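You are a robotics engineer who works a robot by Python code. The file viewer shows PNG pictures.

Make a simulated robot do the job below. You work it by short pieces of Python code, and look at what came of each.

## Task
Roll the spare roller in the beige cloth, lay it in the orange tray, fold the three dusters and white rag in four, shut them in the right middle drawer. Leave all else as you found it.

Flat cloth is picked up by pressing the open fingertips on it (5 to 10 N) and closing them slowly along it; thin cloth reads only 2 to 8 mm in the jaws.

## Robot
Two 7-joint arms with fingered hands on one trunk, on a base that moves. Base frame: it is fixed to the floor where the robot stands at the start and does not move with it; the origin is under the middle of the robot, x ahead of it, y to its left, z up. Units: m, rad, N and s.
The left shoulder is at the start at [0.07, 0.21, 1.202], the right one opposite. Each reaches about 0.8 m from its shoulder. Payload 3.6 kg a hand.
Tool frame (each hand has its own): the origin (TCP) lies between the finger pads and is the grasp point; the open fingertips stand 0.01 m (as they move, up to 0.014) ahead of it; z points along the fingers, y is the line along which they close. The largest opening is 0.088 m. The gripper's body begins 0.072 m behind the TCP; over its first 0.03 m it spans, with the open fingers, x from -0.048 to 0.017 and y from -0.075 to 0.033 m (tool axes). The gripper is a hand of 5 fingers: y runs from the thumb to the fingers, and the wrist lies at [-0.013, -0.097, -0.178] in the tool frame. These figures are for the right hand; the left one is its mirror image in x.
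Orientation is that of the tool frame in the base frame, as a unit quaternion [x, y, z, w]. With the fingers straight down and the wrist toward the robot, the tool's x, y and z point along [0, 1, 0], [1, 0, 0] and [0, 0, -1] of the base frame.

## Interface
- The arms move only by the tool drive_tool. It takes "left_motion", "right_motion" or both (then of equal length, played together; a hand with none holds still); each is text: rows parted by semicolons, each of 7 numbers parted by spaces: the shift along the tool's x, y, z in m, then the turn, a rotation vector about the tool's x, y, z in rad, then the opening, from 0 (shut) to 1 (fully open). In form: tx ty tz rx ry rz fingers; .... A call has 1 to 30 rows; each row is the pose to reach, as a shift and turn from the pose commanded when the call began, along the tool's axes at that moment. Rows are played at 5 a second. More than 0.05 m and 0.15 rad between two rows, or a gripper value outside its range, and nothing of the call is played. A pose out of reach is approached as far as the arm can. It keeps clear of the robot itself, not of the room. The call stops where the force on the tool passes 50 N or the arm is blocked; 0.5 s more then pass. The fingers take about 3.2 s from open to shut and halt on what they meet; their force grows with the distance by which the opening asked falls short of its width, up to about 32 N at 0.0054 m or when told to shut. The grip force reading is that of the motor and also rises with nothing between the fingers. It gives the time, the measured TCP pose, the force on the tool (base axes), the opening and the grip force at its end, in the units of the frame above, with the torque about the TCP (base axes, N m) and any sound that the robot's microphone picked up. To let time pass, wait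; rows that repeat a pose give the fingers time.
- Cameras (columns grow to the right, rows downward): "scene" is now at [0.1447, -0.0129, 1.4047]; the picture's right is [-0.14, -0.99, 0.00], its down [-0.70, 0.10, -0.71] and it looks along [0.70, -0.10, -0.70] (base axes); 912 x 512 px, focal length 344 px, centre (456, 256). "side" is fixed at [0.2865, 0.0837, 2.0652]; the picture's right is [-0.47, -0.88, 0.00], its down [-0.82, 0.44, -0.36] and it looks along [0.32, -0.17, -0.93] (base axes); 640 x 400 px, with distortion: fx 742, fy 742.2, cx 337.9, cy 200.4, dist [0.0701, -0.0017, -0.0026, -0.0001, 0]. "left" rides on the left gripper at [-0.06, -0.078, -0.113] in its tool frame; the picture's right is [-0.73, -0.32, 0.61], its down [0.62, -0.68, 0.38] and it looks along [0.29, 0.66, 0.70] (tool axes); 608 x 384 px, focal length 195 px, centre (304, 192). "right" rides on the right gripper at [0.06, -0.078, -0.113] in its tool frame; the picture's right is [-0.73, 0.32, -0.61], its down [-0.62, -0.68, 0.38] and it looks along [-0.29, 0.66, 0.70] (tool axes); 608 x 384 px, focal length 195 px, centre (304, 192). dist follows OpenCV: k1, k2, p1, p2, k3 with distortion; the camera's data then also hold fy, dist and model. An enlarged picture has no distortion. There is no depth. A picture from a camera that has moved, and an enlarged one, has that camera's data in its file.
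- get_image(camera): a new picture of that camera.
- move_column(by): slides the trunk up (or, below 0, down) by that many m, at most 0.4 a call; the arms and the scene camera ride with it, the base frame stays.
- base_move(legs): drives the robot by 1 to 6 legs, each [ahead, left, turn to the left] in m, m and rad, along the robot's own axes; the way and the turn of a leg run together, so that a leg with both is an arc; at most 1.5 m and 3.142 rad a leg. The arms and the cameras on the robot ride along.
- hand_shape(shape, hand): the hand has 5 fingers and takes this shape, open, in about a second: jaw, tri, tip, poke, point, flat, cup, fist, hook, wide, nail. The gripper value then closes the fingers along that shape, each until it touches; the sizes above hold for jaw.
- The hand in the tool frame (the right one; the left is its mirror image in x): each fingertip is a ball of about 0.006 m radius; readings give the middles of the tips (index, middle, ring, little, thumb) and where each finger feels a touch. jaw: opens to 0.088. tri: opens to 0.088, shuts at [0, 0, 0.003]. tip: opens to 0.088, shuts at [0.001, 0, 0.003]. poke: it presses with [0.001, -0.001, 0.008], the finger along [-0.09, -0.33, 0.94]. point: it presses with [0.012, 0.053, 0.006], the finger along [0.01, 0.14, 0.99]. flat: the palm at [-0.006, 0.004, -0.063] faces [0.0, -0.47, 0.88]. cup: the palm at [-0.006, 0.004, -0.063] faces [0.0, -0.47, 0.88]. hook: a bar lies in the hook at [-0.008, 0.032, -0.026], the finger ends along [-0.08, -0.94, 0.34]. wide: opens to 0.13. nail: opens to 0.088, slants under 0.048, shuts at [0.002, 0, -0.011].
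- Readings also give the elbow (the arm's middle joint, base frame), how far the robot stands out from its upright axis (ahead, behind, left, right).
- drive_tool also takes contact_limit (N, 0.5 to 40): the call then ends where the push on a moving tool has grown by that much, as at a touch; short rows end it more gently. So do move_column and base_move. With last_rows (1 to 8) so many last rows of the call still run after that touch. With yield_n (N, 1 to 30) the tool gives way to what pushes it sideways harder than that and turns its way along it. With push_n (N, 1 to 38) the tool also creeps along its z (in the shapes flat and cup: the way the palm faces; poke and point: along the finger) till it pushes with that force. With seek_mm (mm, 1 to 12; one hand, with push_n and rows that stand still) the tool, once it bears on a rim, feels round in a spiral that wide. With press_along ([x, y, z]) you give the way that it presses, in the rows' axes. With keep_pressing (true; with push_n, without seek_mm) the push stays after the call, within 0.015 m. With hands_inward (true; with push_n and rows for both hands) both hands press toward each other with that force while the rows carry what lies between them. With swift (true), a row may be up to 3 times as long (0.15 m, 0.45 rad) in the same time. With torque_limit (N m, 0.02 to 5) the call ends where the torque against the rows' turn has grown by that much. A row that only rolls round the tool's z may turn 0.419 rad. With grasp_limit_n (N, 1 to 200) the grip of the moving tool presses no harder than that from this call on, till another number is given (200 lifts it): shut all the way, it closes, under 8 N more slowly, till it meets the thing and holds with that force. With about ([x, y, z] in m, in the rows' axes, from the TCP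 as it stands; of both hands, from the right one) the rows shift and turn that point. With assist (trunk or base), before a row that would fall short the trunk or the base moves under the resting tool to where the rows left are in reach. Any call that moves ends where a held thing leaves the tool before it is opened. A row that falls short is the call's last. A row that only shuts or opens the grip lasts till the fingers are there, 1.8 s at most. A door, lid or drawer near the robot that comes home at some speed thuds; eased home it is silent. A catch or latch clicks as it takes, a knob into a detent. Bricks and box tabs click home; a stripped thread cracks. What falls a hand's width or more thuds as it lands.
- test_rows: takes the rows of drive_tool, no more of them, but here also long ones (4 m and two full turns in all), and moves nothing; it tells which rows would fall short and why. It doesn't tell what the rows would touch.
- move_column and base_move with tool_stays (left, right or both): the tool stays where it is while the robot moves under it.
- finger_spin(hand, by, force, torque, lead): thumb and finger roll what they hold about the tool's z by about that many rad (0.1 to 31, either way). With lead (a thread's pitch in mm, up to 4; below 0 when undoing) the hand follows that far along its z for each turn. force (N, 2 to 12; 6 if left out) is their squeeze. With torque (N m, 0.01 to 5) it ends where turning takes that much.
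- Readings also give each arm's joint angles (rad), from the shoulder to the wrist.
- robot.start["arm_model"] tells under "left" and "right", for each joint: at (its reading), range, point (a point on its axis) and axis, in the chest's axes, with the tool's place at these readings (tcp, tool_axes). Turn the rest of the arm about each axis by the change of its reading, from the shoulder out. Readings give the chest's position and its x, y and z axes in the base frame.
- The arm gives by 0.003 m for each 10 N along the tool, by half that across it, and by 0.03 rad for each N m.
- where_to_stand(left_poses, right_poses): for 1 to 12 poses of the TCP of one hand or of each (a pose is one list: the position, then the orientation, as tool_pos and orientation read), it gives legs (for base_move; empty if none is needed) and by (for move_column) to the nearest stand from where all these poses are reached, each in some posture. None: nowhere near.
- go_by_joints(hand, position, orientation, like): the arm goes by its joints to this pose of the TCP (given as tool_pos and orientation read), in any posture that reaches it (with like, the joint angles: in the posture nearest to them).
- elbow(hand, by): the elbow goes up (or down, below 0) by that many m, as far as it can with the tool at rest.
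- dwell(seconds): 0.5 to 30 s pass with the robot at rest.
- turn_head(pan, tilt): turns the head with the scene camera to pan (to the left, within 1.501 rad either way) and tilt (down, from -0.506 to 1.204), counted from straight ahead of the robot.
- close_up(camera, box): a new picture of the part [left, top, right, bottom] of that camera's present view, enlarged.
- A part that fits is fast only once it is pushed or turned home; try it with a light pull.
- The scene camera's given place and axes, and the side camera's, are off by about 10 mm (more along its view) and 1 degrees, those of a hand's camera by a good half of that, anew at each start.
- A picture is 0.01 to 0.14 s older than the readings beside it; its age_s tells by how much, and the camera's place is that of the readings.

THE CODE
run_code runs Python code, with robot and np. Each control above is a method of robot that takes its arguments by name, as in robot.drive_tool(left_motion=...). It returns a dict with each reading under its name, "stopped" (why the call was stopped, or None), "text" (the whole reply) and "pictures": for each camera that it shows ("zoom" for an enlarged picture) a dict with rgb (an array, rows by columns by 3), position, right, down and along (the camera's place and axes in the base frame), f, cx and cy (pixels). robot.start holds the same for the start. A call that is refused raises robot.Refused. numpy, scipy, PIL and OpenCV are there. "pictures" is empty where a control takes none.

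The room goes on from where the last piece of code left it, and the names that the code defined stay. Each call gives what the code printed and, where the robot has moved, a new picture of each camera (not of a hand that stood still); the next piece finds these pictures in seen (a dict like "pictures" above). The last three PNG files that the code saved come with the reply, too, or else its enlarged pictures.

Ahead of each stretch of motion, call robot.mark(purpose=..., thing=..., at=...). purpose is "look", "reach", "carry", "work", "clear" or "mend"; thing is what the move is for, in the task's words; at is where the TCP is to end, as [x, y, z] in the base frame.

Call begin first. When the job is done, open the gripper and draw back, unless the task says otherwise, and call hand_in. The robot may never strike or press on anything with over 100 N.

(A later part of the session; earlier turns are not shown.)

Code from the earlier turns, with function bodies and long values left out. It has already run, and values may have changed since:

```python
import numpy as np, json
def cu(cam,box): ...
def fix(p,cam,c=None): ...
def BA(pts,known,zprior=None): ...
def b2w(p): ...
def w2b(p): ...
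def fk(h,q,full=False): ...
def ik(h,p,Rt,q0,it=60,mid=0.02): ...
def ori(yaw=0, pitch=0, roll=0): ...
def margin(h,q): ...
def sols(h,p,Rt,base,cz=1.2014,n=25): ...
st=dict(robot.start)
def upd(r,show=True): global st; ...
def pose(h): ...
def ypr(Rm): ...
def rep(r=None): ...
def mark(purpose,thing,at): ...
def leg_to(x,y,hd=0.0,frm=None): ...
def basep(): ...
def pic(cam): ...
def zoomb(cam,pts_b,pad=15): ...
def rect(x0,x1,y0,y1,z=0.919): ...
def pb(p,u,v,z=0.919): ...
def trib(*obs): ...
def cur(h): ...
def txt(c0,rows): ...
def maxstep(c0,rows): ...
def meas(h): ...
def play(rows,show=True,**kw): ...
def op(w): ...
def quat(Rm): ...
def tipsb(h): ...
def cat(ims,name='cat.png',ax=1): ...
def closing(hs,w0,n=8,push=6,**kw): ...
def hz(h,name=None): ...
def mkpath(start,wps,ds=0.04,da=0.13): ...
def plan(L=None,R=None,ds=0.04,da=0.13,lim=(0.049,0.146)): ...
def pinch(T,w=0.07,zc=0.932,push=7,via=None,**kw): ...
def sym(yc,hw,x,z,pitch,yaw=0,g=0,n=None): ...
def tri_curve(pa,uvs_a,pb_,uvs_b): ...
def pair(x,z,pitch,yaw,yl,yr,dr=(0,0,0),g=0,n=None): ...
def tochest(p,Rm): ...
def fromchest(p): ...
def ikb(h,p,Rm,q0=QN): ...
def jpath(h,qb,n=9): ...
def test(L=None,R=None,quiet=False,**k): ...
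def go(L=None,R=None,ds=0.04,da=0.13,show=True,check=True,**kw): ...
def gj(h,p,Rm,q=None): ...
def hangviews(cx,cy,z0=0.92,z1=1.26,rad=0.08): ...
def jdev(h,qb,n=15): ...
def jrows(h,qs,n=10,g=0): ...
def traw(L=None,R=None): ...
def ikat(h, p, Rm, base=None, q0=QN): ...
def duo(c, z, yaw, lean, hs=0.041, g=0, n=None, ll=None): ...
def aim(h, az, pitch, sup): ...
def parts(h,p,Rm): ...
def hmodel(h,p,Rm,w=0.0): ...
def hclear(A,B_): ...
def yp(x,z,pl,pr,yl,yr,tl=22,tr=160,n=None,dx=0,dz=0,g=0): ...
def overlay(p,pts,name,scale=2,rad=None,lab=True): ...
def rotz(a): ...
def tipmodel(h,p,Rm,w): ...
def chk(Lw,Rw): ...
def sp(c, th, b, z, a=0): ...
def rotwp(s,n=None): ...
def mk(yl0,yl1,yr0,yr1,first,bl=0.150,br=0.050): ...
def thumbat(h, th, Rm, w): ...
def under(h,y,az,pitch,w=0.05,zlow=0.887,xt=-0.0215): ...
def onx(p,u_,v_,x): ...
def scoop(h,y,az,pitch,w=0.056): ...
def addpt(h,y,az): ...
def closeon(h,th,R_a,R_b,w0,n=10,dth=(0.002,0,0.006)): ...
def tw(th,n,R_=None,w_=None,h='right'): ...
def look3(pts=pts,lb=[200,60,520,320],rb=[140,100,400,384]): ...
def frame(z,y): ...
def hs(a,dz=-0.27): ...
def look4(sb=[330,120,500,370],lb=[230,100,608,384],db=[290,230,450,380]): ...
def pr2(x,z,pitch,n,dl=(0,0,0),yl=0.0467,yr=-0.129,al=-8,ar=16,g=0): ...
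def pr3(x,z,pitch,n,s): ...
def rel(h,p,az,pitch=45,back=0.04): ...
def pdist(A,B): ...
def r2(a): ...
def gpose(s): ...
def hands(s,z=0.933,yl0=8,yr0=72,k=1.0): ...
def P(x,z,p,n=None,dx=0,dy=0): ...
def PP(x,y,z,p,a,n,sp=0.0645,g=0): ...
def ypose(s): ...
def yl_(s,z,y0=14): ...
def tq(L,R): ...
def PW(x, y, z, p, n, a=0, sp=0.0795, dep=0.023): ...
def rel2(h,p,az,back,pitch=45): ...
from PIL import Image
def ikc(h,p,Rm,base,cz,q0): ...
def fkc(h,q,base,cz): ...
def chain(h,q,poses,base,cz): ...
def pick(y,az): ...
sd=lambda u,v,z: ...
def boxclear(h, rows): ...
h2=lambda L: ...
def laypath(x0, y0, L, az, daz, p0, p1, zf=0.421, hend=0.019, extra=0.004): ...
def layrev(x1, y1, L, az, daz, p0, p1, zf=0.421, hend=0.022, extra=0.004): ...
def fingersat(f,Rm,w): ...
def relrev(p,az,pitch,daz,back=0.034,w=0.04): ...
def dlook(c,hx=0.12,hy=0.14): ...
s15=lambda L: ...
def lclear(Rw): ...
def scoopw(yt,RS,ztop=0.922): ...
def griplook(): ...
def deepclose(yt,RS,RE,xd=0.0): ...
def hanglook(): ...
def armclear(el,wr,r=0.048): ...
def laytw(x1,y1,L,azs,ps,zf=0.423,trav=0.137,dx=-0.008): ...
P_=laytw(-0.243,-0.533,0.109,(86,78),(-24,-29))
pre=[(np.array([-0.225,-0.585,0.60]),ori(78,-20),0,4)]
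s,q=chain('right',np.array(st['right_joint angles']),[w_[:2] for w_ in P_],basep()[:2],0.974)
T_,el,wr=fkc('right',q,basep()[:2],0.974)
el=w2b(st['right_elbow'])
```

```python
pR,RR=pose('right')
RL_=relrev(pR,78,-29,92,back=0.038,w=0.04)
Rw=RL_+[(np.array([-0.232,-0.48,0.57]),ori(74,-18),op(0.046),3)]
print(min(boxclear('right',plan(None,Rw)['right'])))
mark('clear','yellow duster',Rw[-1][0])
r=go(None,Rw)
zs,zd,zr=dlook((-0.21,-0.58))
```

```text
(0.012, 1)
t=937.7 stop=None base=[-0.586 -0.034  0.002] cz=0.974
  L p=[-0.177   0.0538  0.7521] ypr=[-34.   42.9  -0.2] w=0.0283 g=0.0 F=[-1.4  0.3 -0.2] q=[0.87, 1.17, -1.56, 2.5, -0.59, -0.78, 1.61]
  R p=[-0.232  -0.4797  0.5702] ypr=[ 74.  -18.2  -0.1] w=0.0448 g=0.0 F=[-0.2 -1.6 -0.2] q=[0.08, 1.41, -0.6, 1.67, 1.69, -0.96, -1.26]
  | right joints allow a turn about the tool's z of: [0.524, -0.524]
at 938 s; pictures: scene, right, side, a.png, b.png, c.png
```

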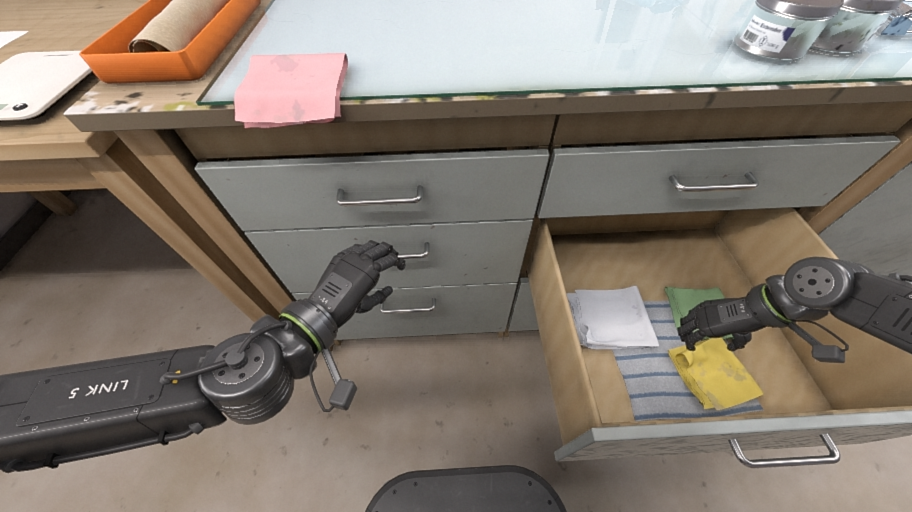

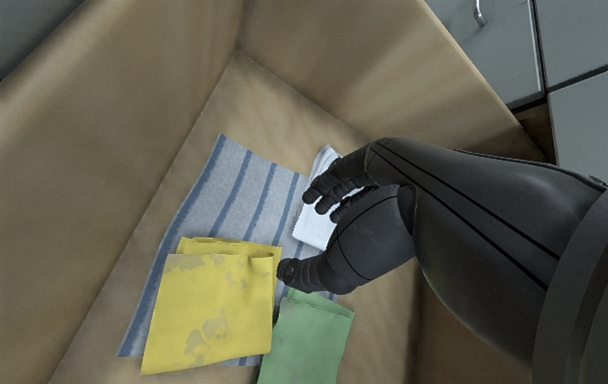

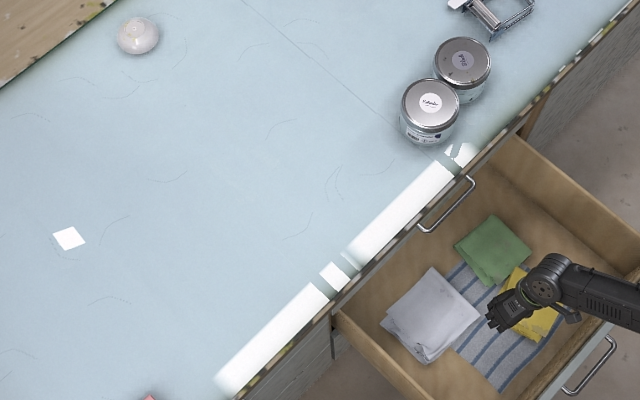

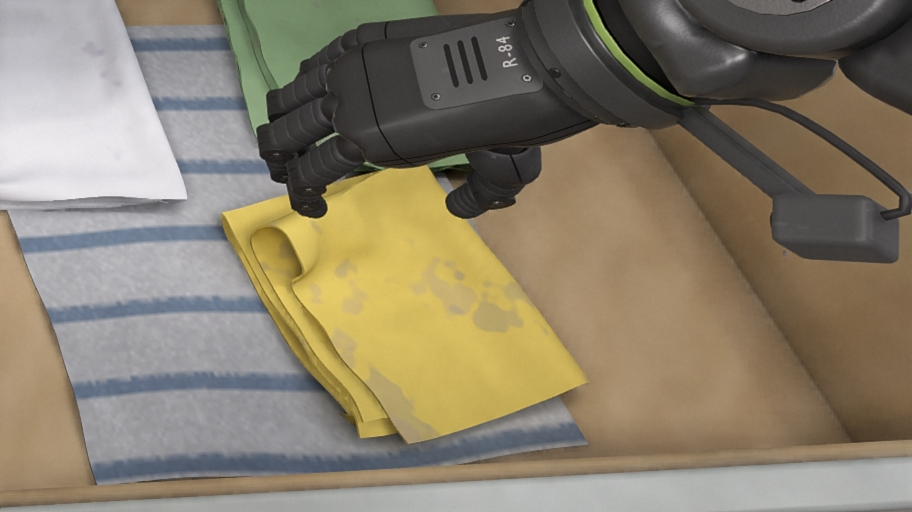

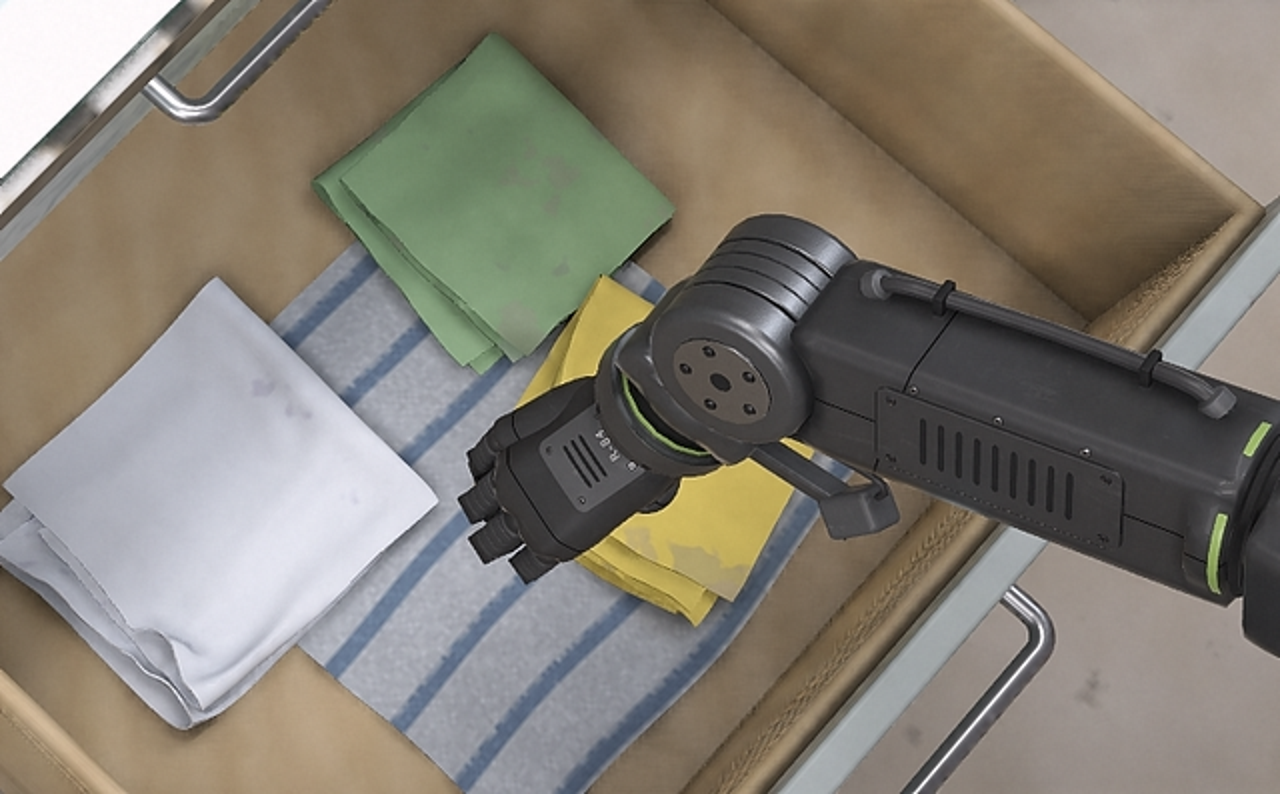

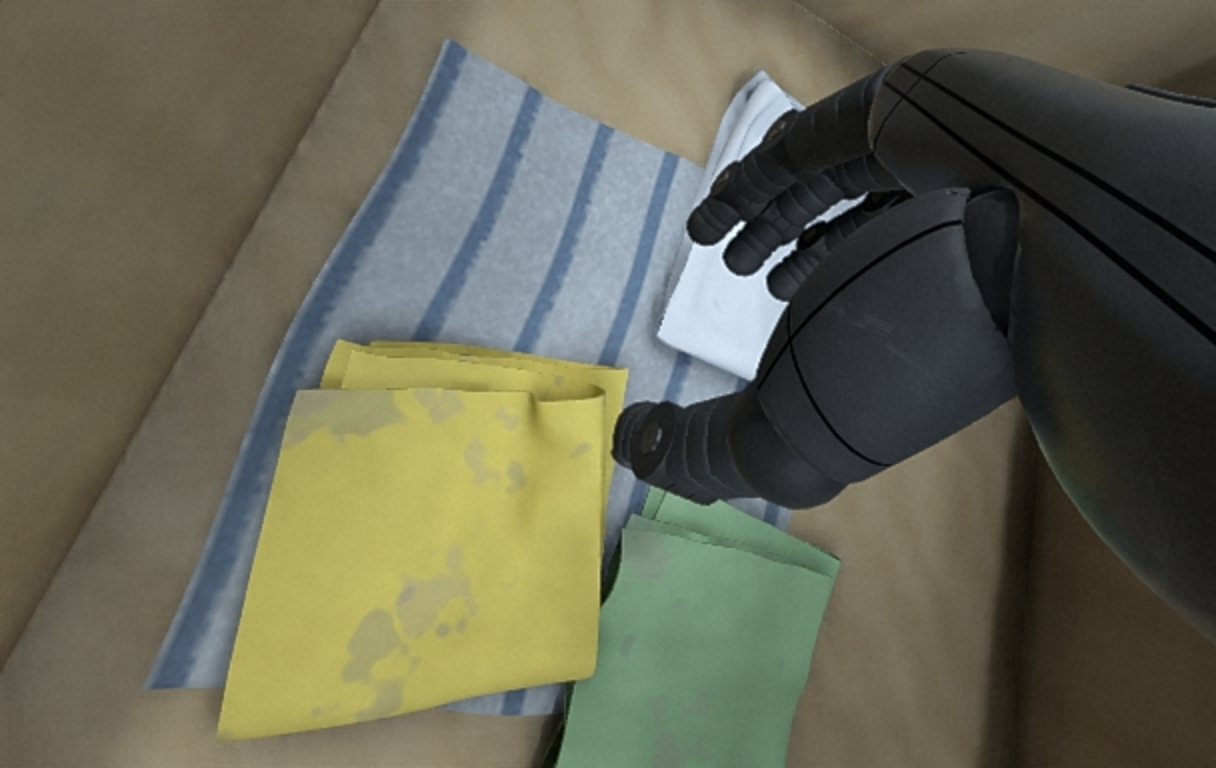

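```python
Rw=[(np.array([-0.205,-0.42,0.69]),ori(62,0),op(0.052),3),(np.array([-0.15,-0.28,0.78]),ori(50,18),op(0.056),4),(np.array([-0.118,-0.13,0.82]),ori(40,30),op(0.056),4)]
print(min(boxclear('right',plan(None,Rw)['right'])),lclear(Rw))
mark('reach','pink duster',(-0.003,0.17,0.95))
r=go(None,Rw,show=False)
zs0=zoomb('scene',[(-0.14,-0.47,0.42),(-0.14,-0.69,0.42),(-0.32,-0.47,0.42),(-0.32,-0.69,0.42)],pad=2); Image.fromarray(zs0['rgb']).resize((1368,768)).save('c.png')
upd(robot.base_move(legs=[leg_to(-0.585,0.12)]))
GB=[(-0.045,0.25,0.89),(-0.045,0.09,0.89),(0.02,0.25,0.94),(0.02,0.09,0.94)]
zs=zoomb('scene',GB,pad=3); Image.fromarray(zs['rgb']).resize((1368,768)).save('a.png')
zl=zoomb('left',GB,pad=3); Image.fromarray(zl['rgb']).resize((1216,768)).save('b.png')
```

```text
(0.06, 6) 0.156
t=943.0 stop=None base=[-0.585  0.118 -0.001] cz=0.973
  L p=[-0.1766  0.2049  0.7521] ypr=[-34.2  43.   -0.1] w=0.0283 g=0.0 F=[-1.4  0.  -0.2] q=[0.87, 1.17, -1.56, 2.5, -0.59, -0.78, 1.61]
  R p=[-0.1165  0.0193  0.8197] ypr=[39.6 30.1  0.1] w=0.0546 g=0.1 F=[-1.1  0.5  1.5] q=[0.48, 0.85, -0.5, 2.38, 0.76, -0.96, 0.39]
at 943 s; pictures: scene, right, left, side, c.png, a.png, b.png
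```

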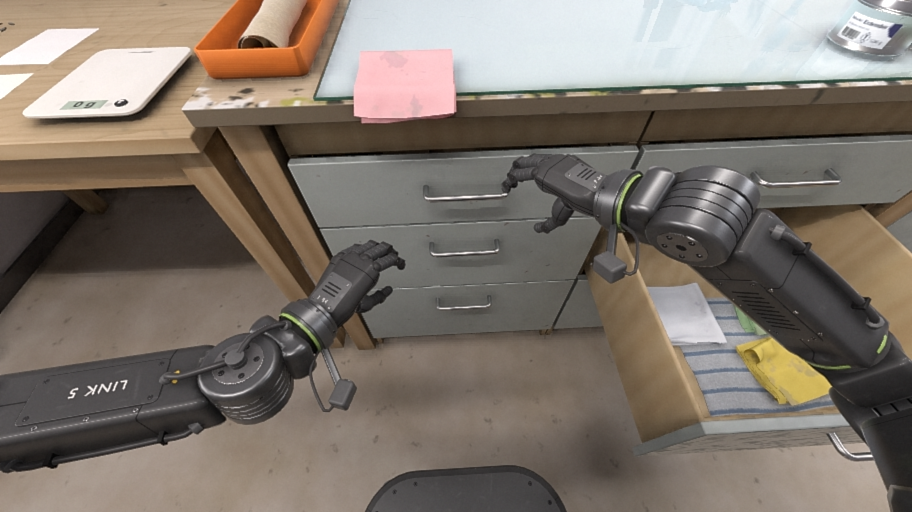

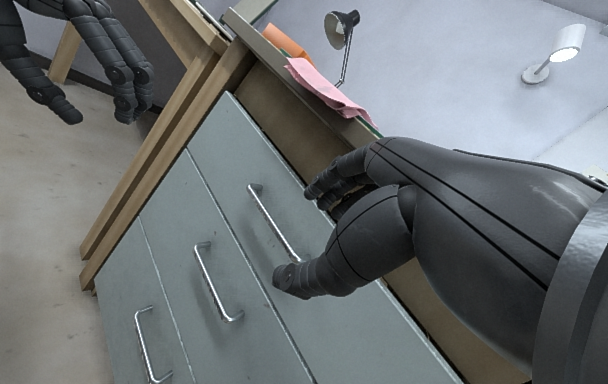

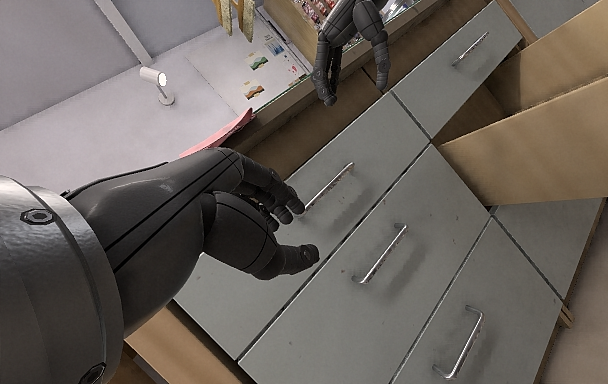

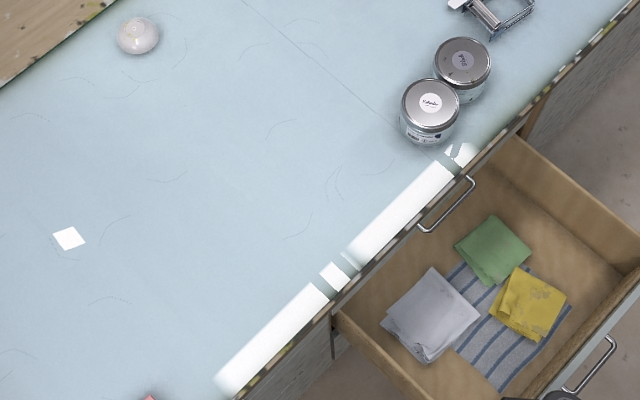

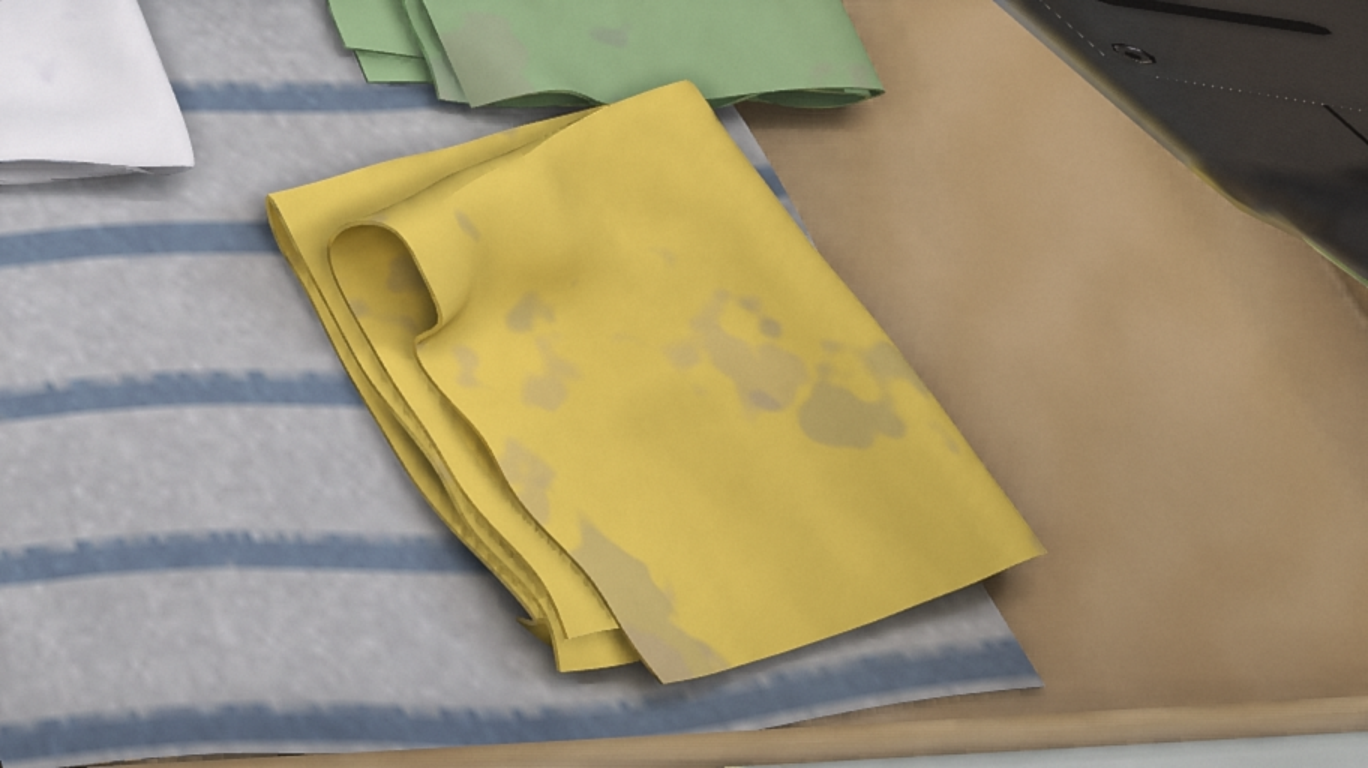

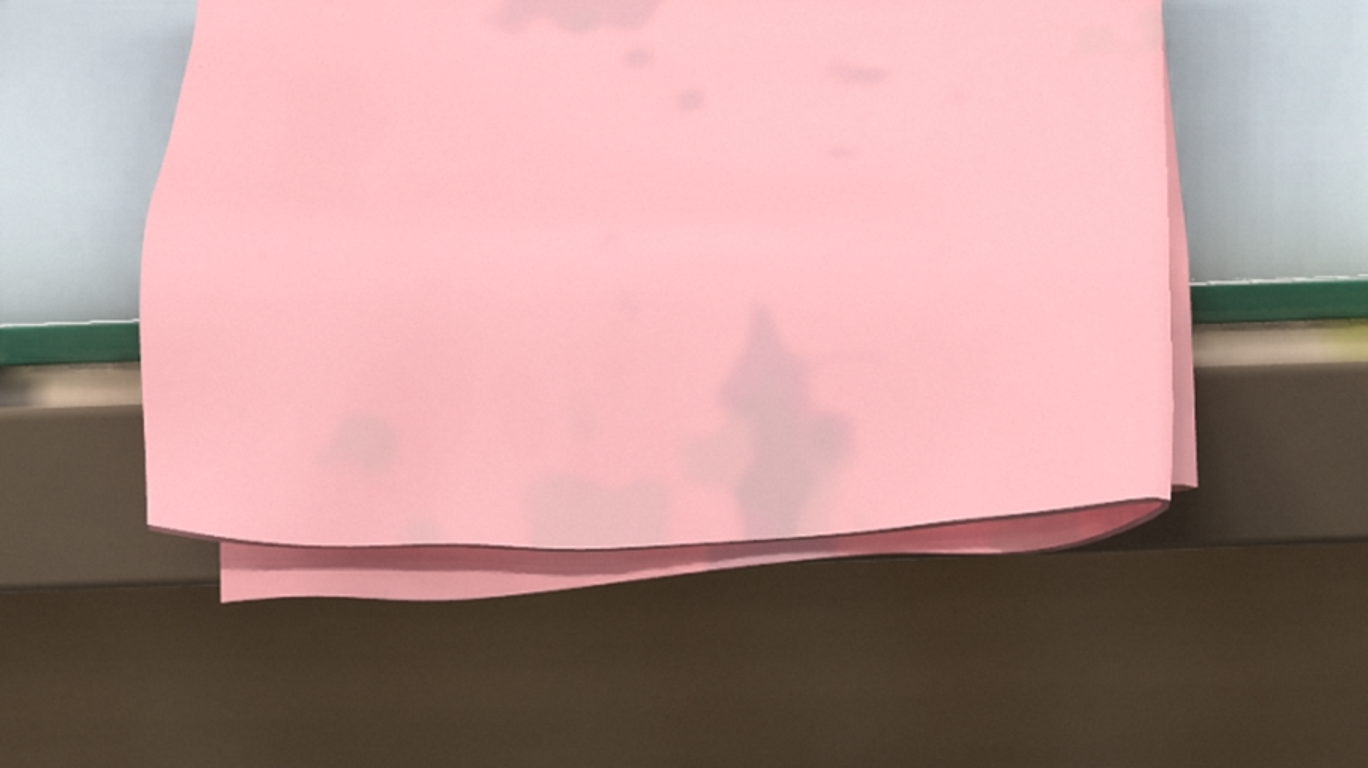

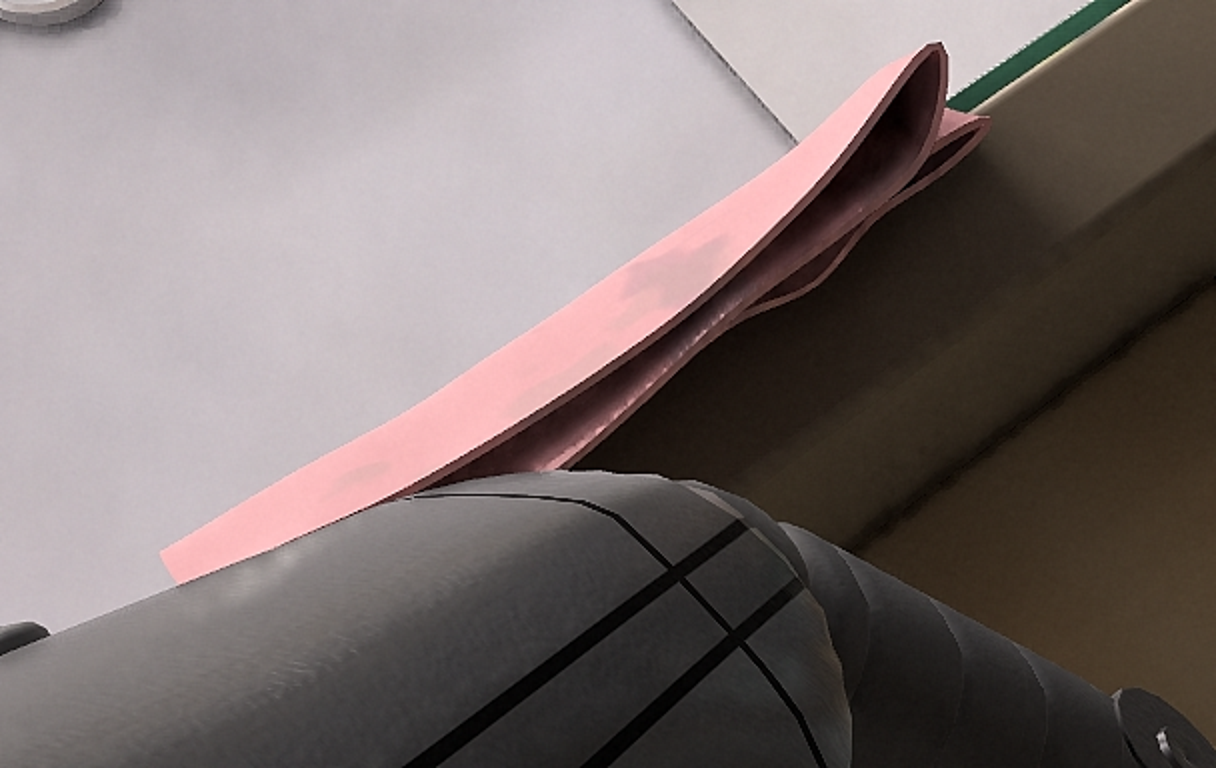

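```python
print('layer2',tri_curve(zs,s15([(600,585),(700,572),(800,560),(900,553),(1020,552)]),zl,h2([(560,470),(630,410),(700,345),(770,290),(840,232),(900,190),(935,125)])).round(4))
print('layer1',tri_curve(zs,s15([(450,544),(600,549),(750,541),(900,527)]),zl,h2([(400,498),(500,445),(600,380),(680,322),(760,245),(840,160),(930,45)])).round(4))
print('low loop',trib((zs,1196/1.5,487/1.5),(zl,990/2,117/2)))
for u,v in [(740,320),(800,293),(835,262)]: print('low',[onx(zl,u/2,v/2,x).round(4) for x in (-0.014,-0.018,-0.022)])
zr=zoomb('right',GB,pad=2); Image.fromarray(zr['rgb']).resize((1216,768)).save('a.png'); print(w2b(st['right_elbow']).round(3))
zs2=zoomb('scene',[(0.11,0.25,0.92),(0.11,0.09,0.92),(-0.04,0.25,0.9),(-0.04,0.09,0.9)],pad=3); Image.fromarray(zs2['rgb']).save('b.png')
```

```text
layer2 [[-0.026   0.1831  0.8961  0.    ]
 [-0.0265  0.1702  0.8977  0.    ]
 [-0.0265  0.1573  0.8989  0.    ]
 [-0.027   0.1446  0.8997  0.    ]
 [-0.0277  0.1293  0.8996  0.    ]]
layer1 [[-0.0269  0.2009  0.903   0.0001]
 [-0.0274  0.1822  0.9019  0.    ]
 [-0.0273  0.1634  0.9023  0.0001]
 [-0.0296  0.1441  0.9048  0.0001]]
low loop (array([-0.0213,  0.1065,  0.9039]), [0.0, 0.0])
low [array([-0.014 ,  0.1544,  0.9031]), array([-0.018 ,  0.1554,  0.9015]), array([-0.022 ,  0.1564,  0.8999])]
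low [array([-0.014 ,  0.1449,  0.9014]), array([-0.018 ,  0.146 ,  0.8998]), array([-0.022 ,  0.1471,  0.8982])]
low [array([-0.014 ,  0.1377,  0.9022]), array([-0.018 ,  0.1388,  0.9006]), array([-0.022,  0.14 ,  0.899])]
[-0.396 -0.315  0.797]
at 943 s; pictures: a.png, b.png
```

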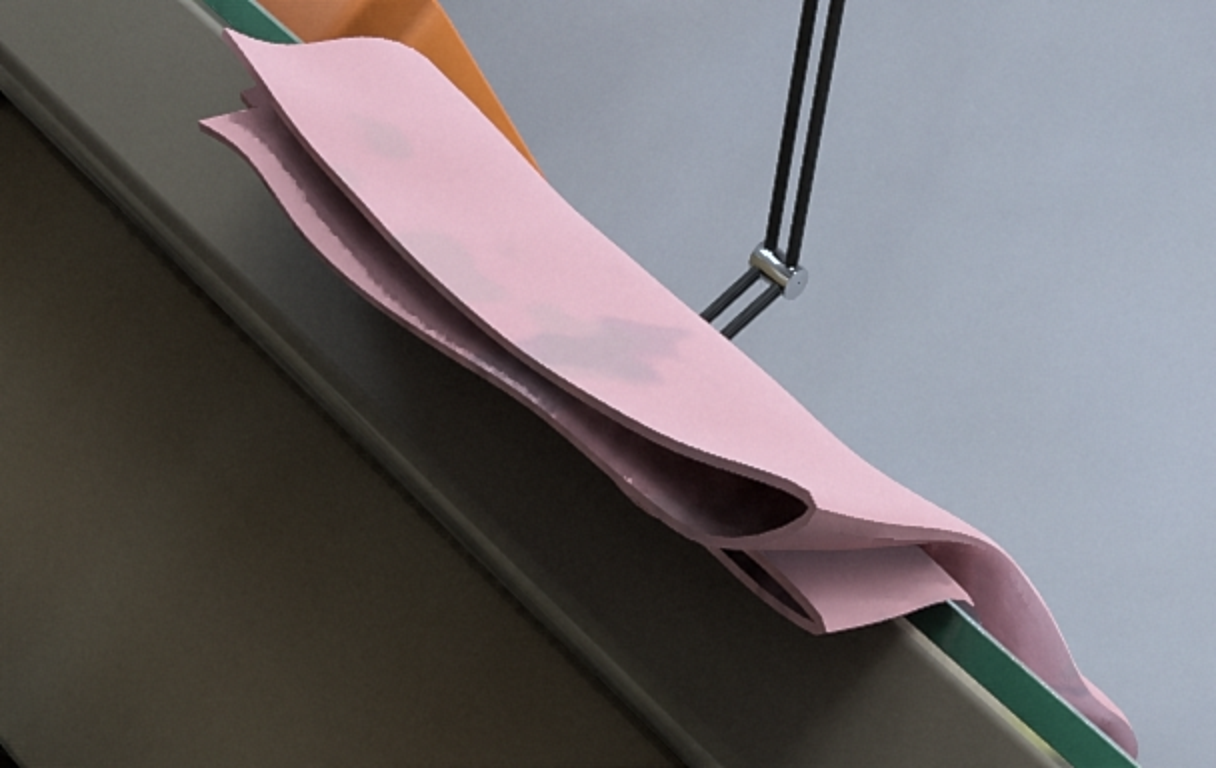

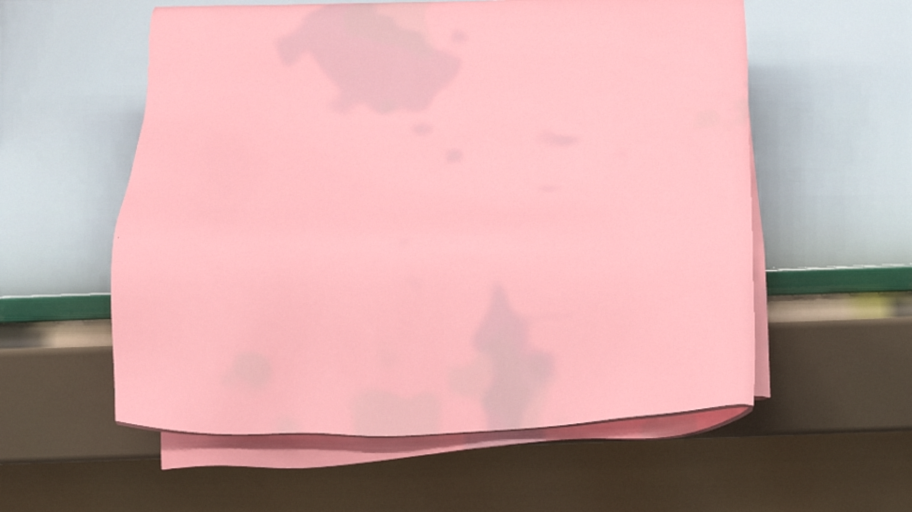

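```python
yt=0.166; RS=ori(6,58); w=0.056
Rp=thumbat('right',(-0.055,yt-0.006,0.884),RS,w)
Rw=[(np.array([-0.095,0.108,0.906]),ori(16,52),op(w),4),(Rp,RS,op(w),3)]
S_=scoopw(yt,RS)
ok=test(None,Rw+S_+deepclose(yt,RS,ori(8,46),-0.002)); print(lclear(Rw+S_)); assert ok
mark('reach','pink duster',S_[-1][0])
r=go(None,Rw+S_); print(w2b(st['right_elbow']).round(3),tipsb('right')[4].round(4))
zr,zl,zs=griplook()
```

```text
33 rows: every row is in reach
0.05
t=947.7 stop=None base=[-0.585  0.119 -0.001] cz=0.973
  L p=[-0.1765  0.2053  0.752 ] ypr=[-34.1  43.   -0.2] w=0.0283 g=0.1 F=[-1.3  0.1 -0.1] q=[0.87, 1.17, -1.56, 2.5, -0.58, -0.78, 1.61]
  R p=[-0.0014  0.167   0.953 ] ypr=[ 5.7 57.8  0.1] w=0.0549 g=0.0 F=[-0.6  0.2  2.3] q=[0.78, -0.02, -0.79, 1.94, -0.54, -1.23, 0.74]
  | right joints allow a turn about the tool's z of: [0.524, -4.189]
[-0.288 -0.066  0.769] [-0.0175  0.1654  0.923 ]
at 948 s; pictures: scene, right, side, a.png, b.png, c.png
```

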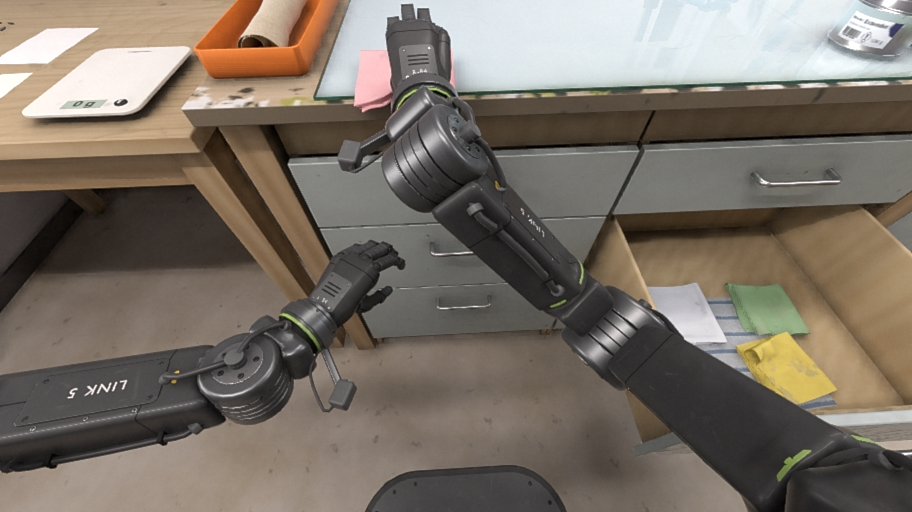

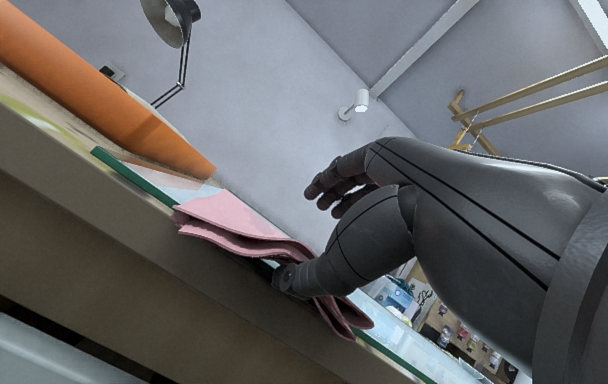

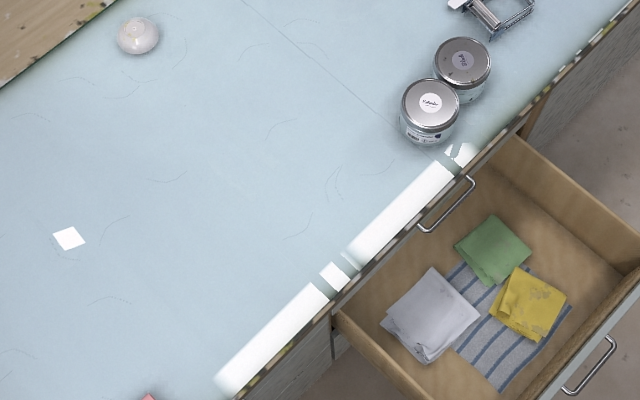

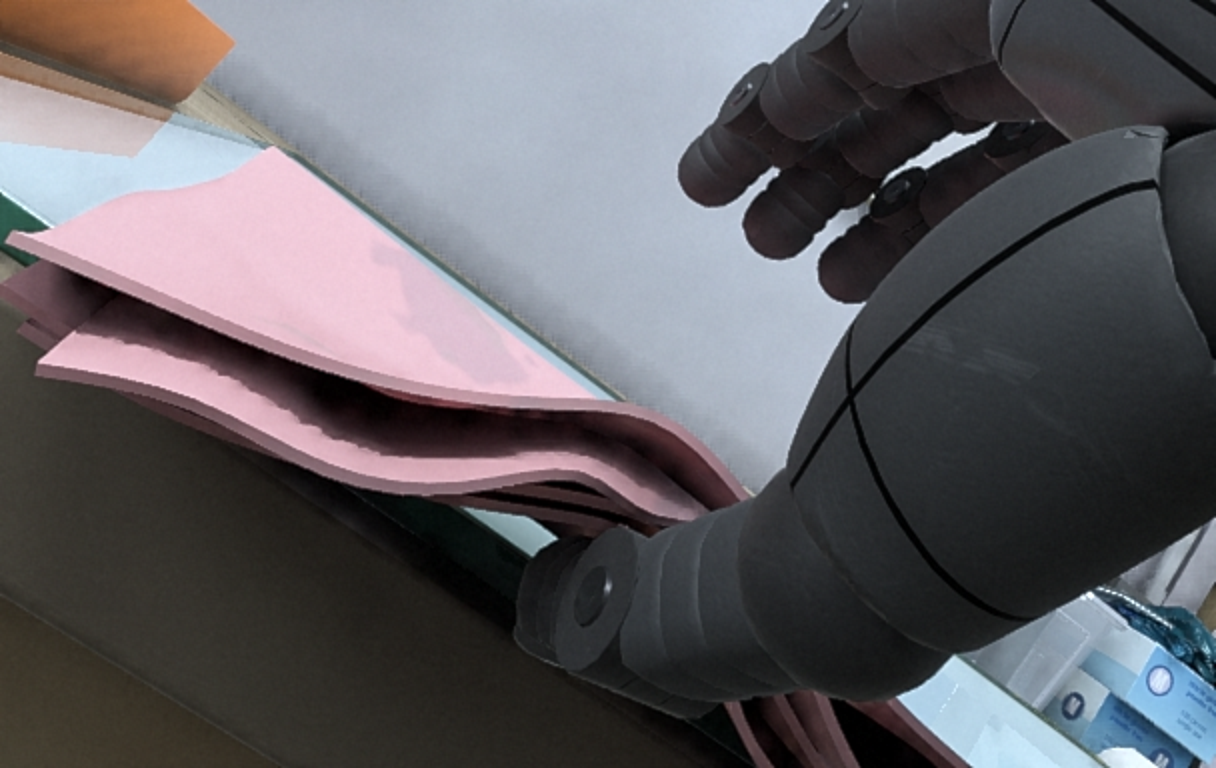

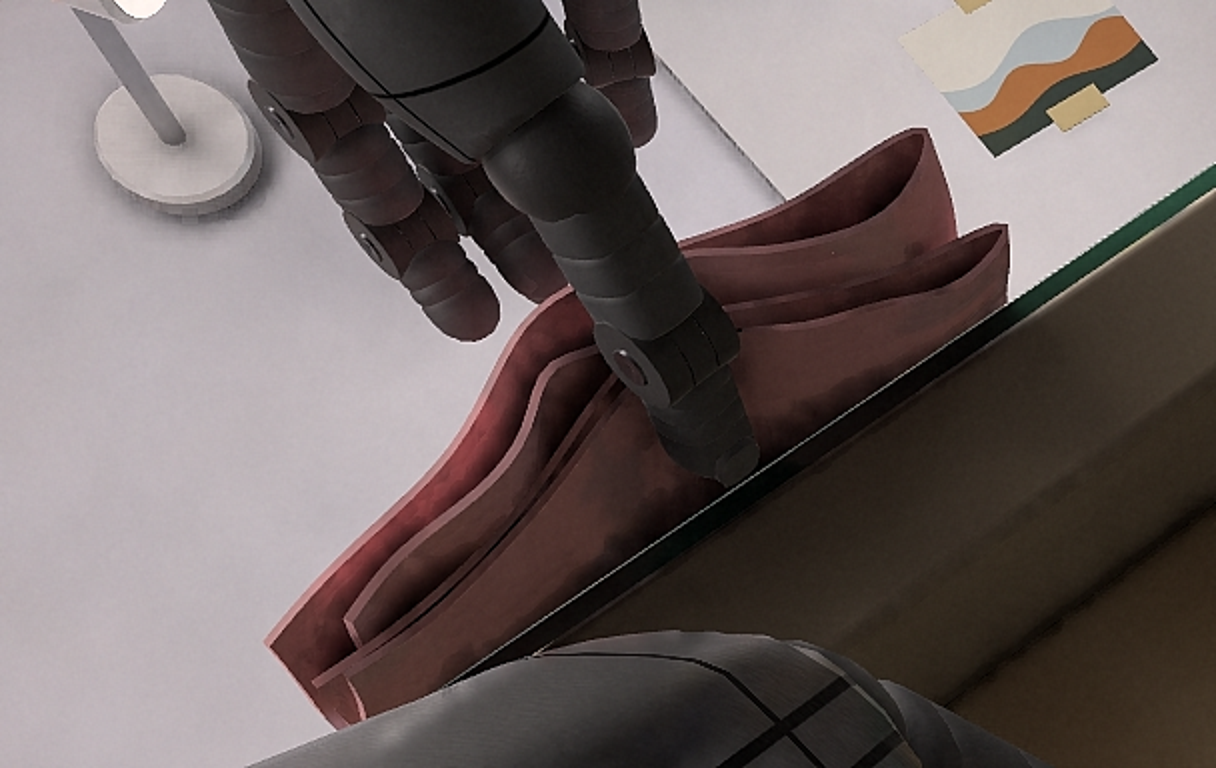

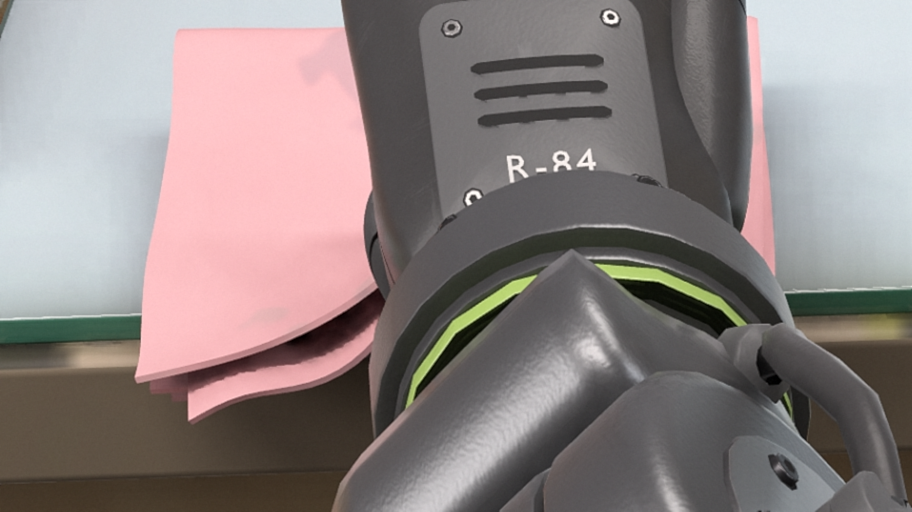

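```python
Rw=deepclose(yt,RS,ori(8,46),-0.002)
r=go(None,Rw,grasp_limit_n=14,show=False)
zr,zl,zs=griplook()
pR,RR=pose('right'); print(pR,st['right_gripper_force'])
mark('carry','pink duster',(-0.25,-0.35,0.443))
r=go(None,[(pR+[0.0,-0.002,0.028],ori(11,49),0,2),(np.array([0.0,0.16,1.0]),ori(15,52),0,3)])
zr=fix(cu('right',[170,150,420,384]),'right'); Image.fromarray(zr['rgb']).resize((1216,768)).save('a.png')
zl=zoomb('left',[(-0.03,0.25,0.92),(-0.03,0.08,0.92),(-0.03,0.25,1.03),(-0.03,0.08,1.03)],pad=5); Image.fromarray(zl['rgb']).resize((1216,768)).save('c.png')
```

```text
[0.0018 0.1683 0.9427] 13.5
t=953.1 stop=None base=[-0.585  0.119 -0.001] cz=0.973
  L p=[-0.1765  0.2053  0.752 ] ypr=[-34.1  43.   -0.2] w=0.0283 g=0.1 F=[-1.1  0.3  0.2] q=[0.87, 1.17, -1.56, 2.5, -0.59, -0.78, 1.61]
  R p=[0.0002 0.1609 1.    ] ypr=[15.2 51.5 -0.1] w=0.0000 g=14.0 F=[-1.   0.2  2. ] q=[0.95, 0.03, -0.68, 1.96, -0.13, -1.32, 0.59]
  | right joints allow a turn about the tool's z of: [0.349, -4.014]
at 953 s; pictures: scene, right, side, b.png, a.png, c.png
```

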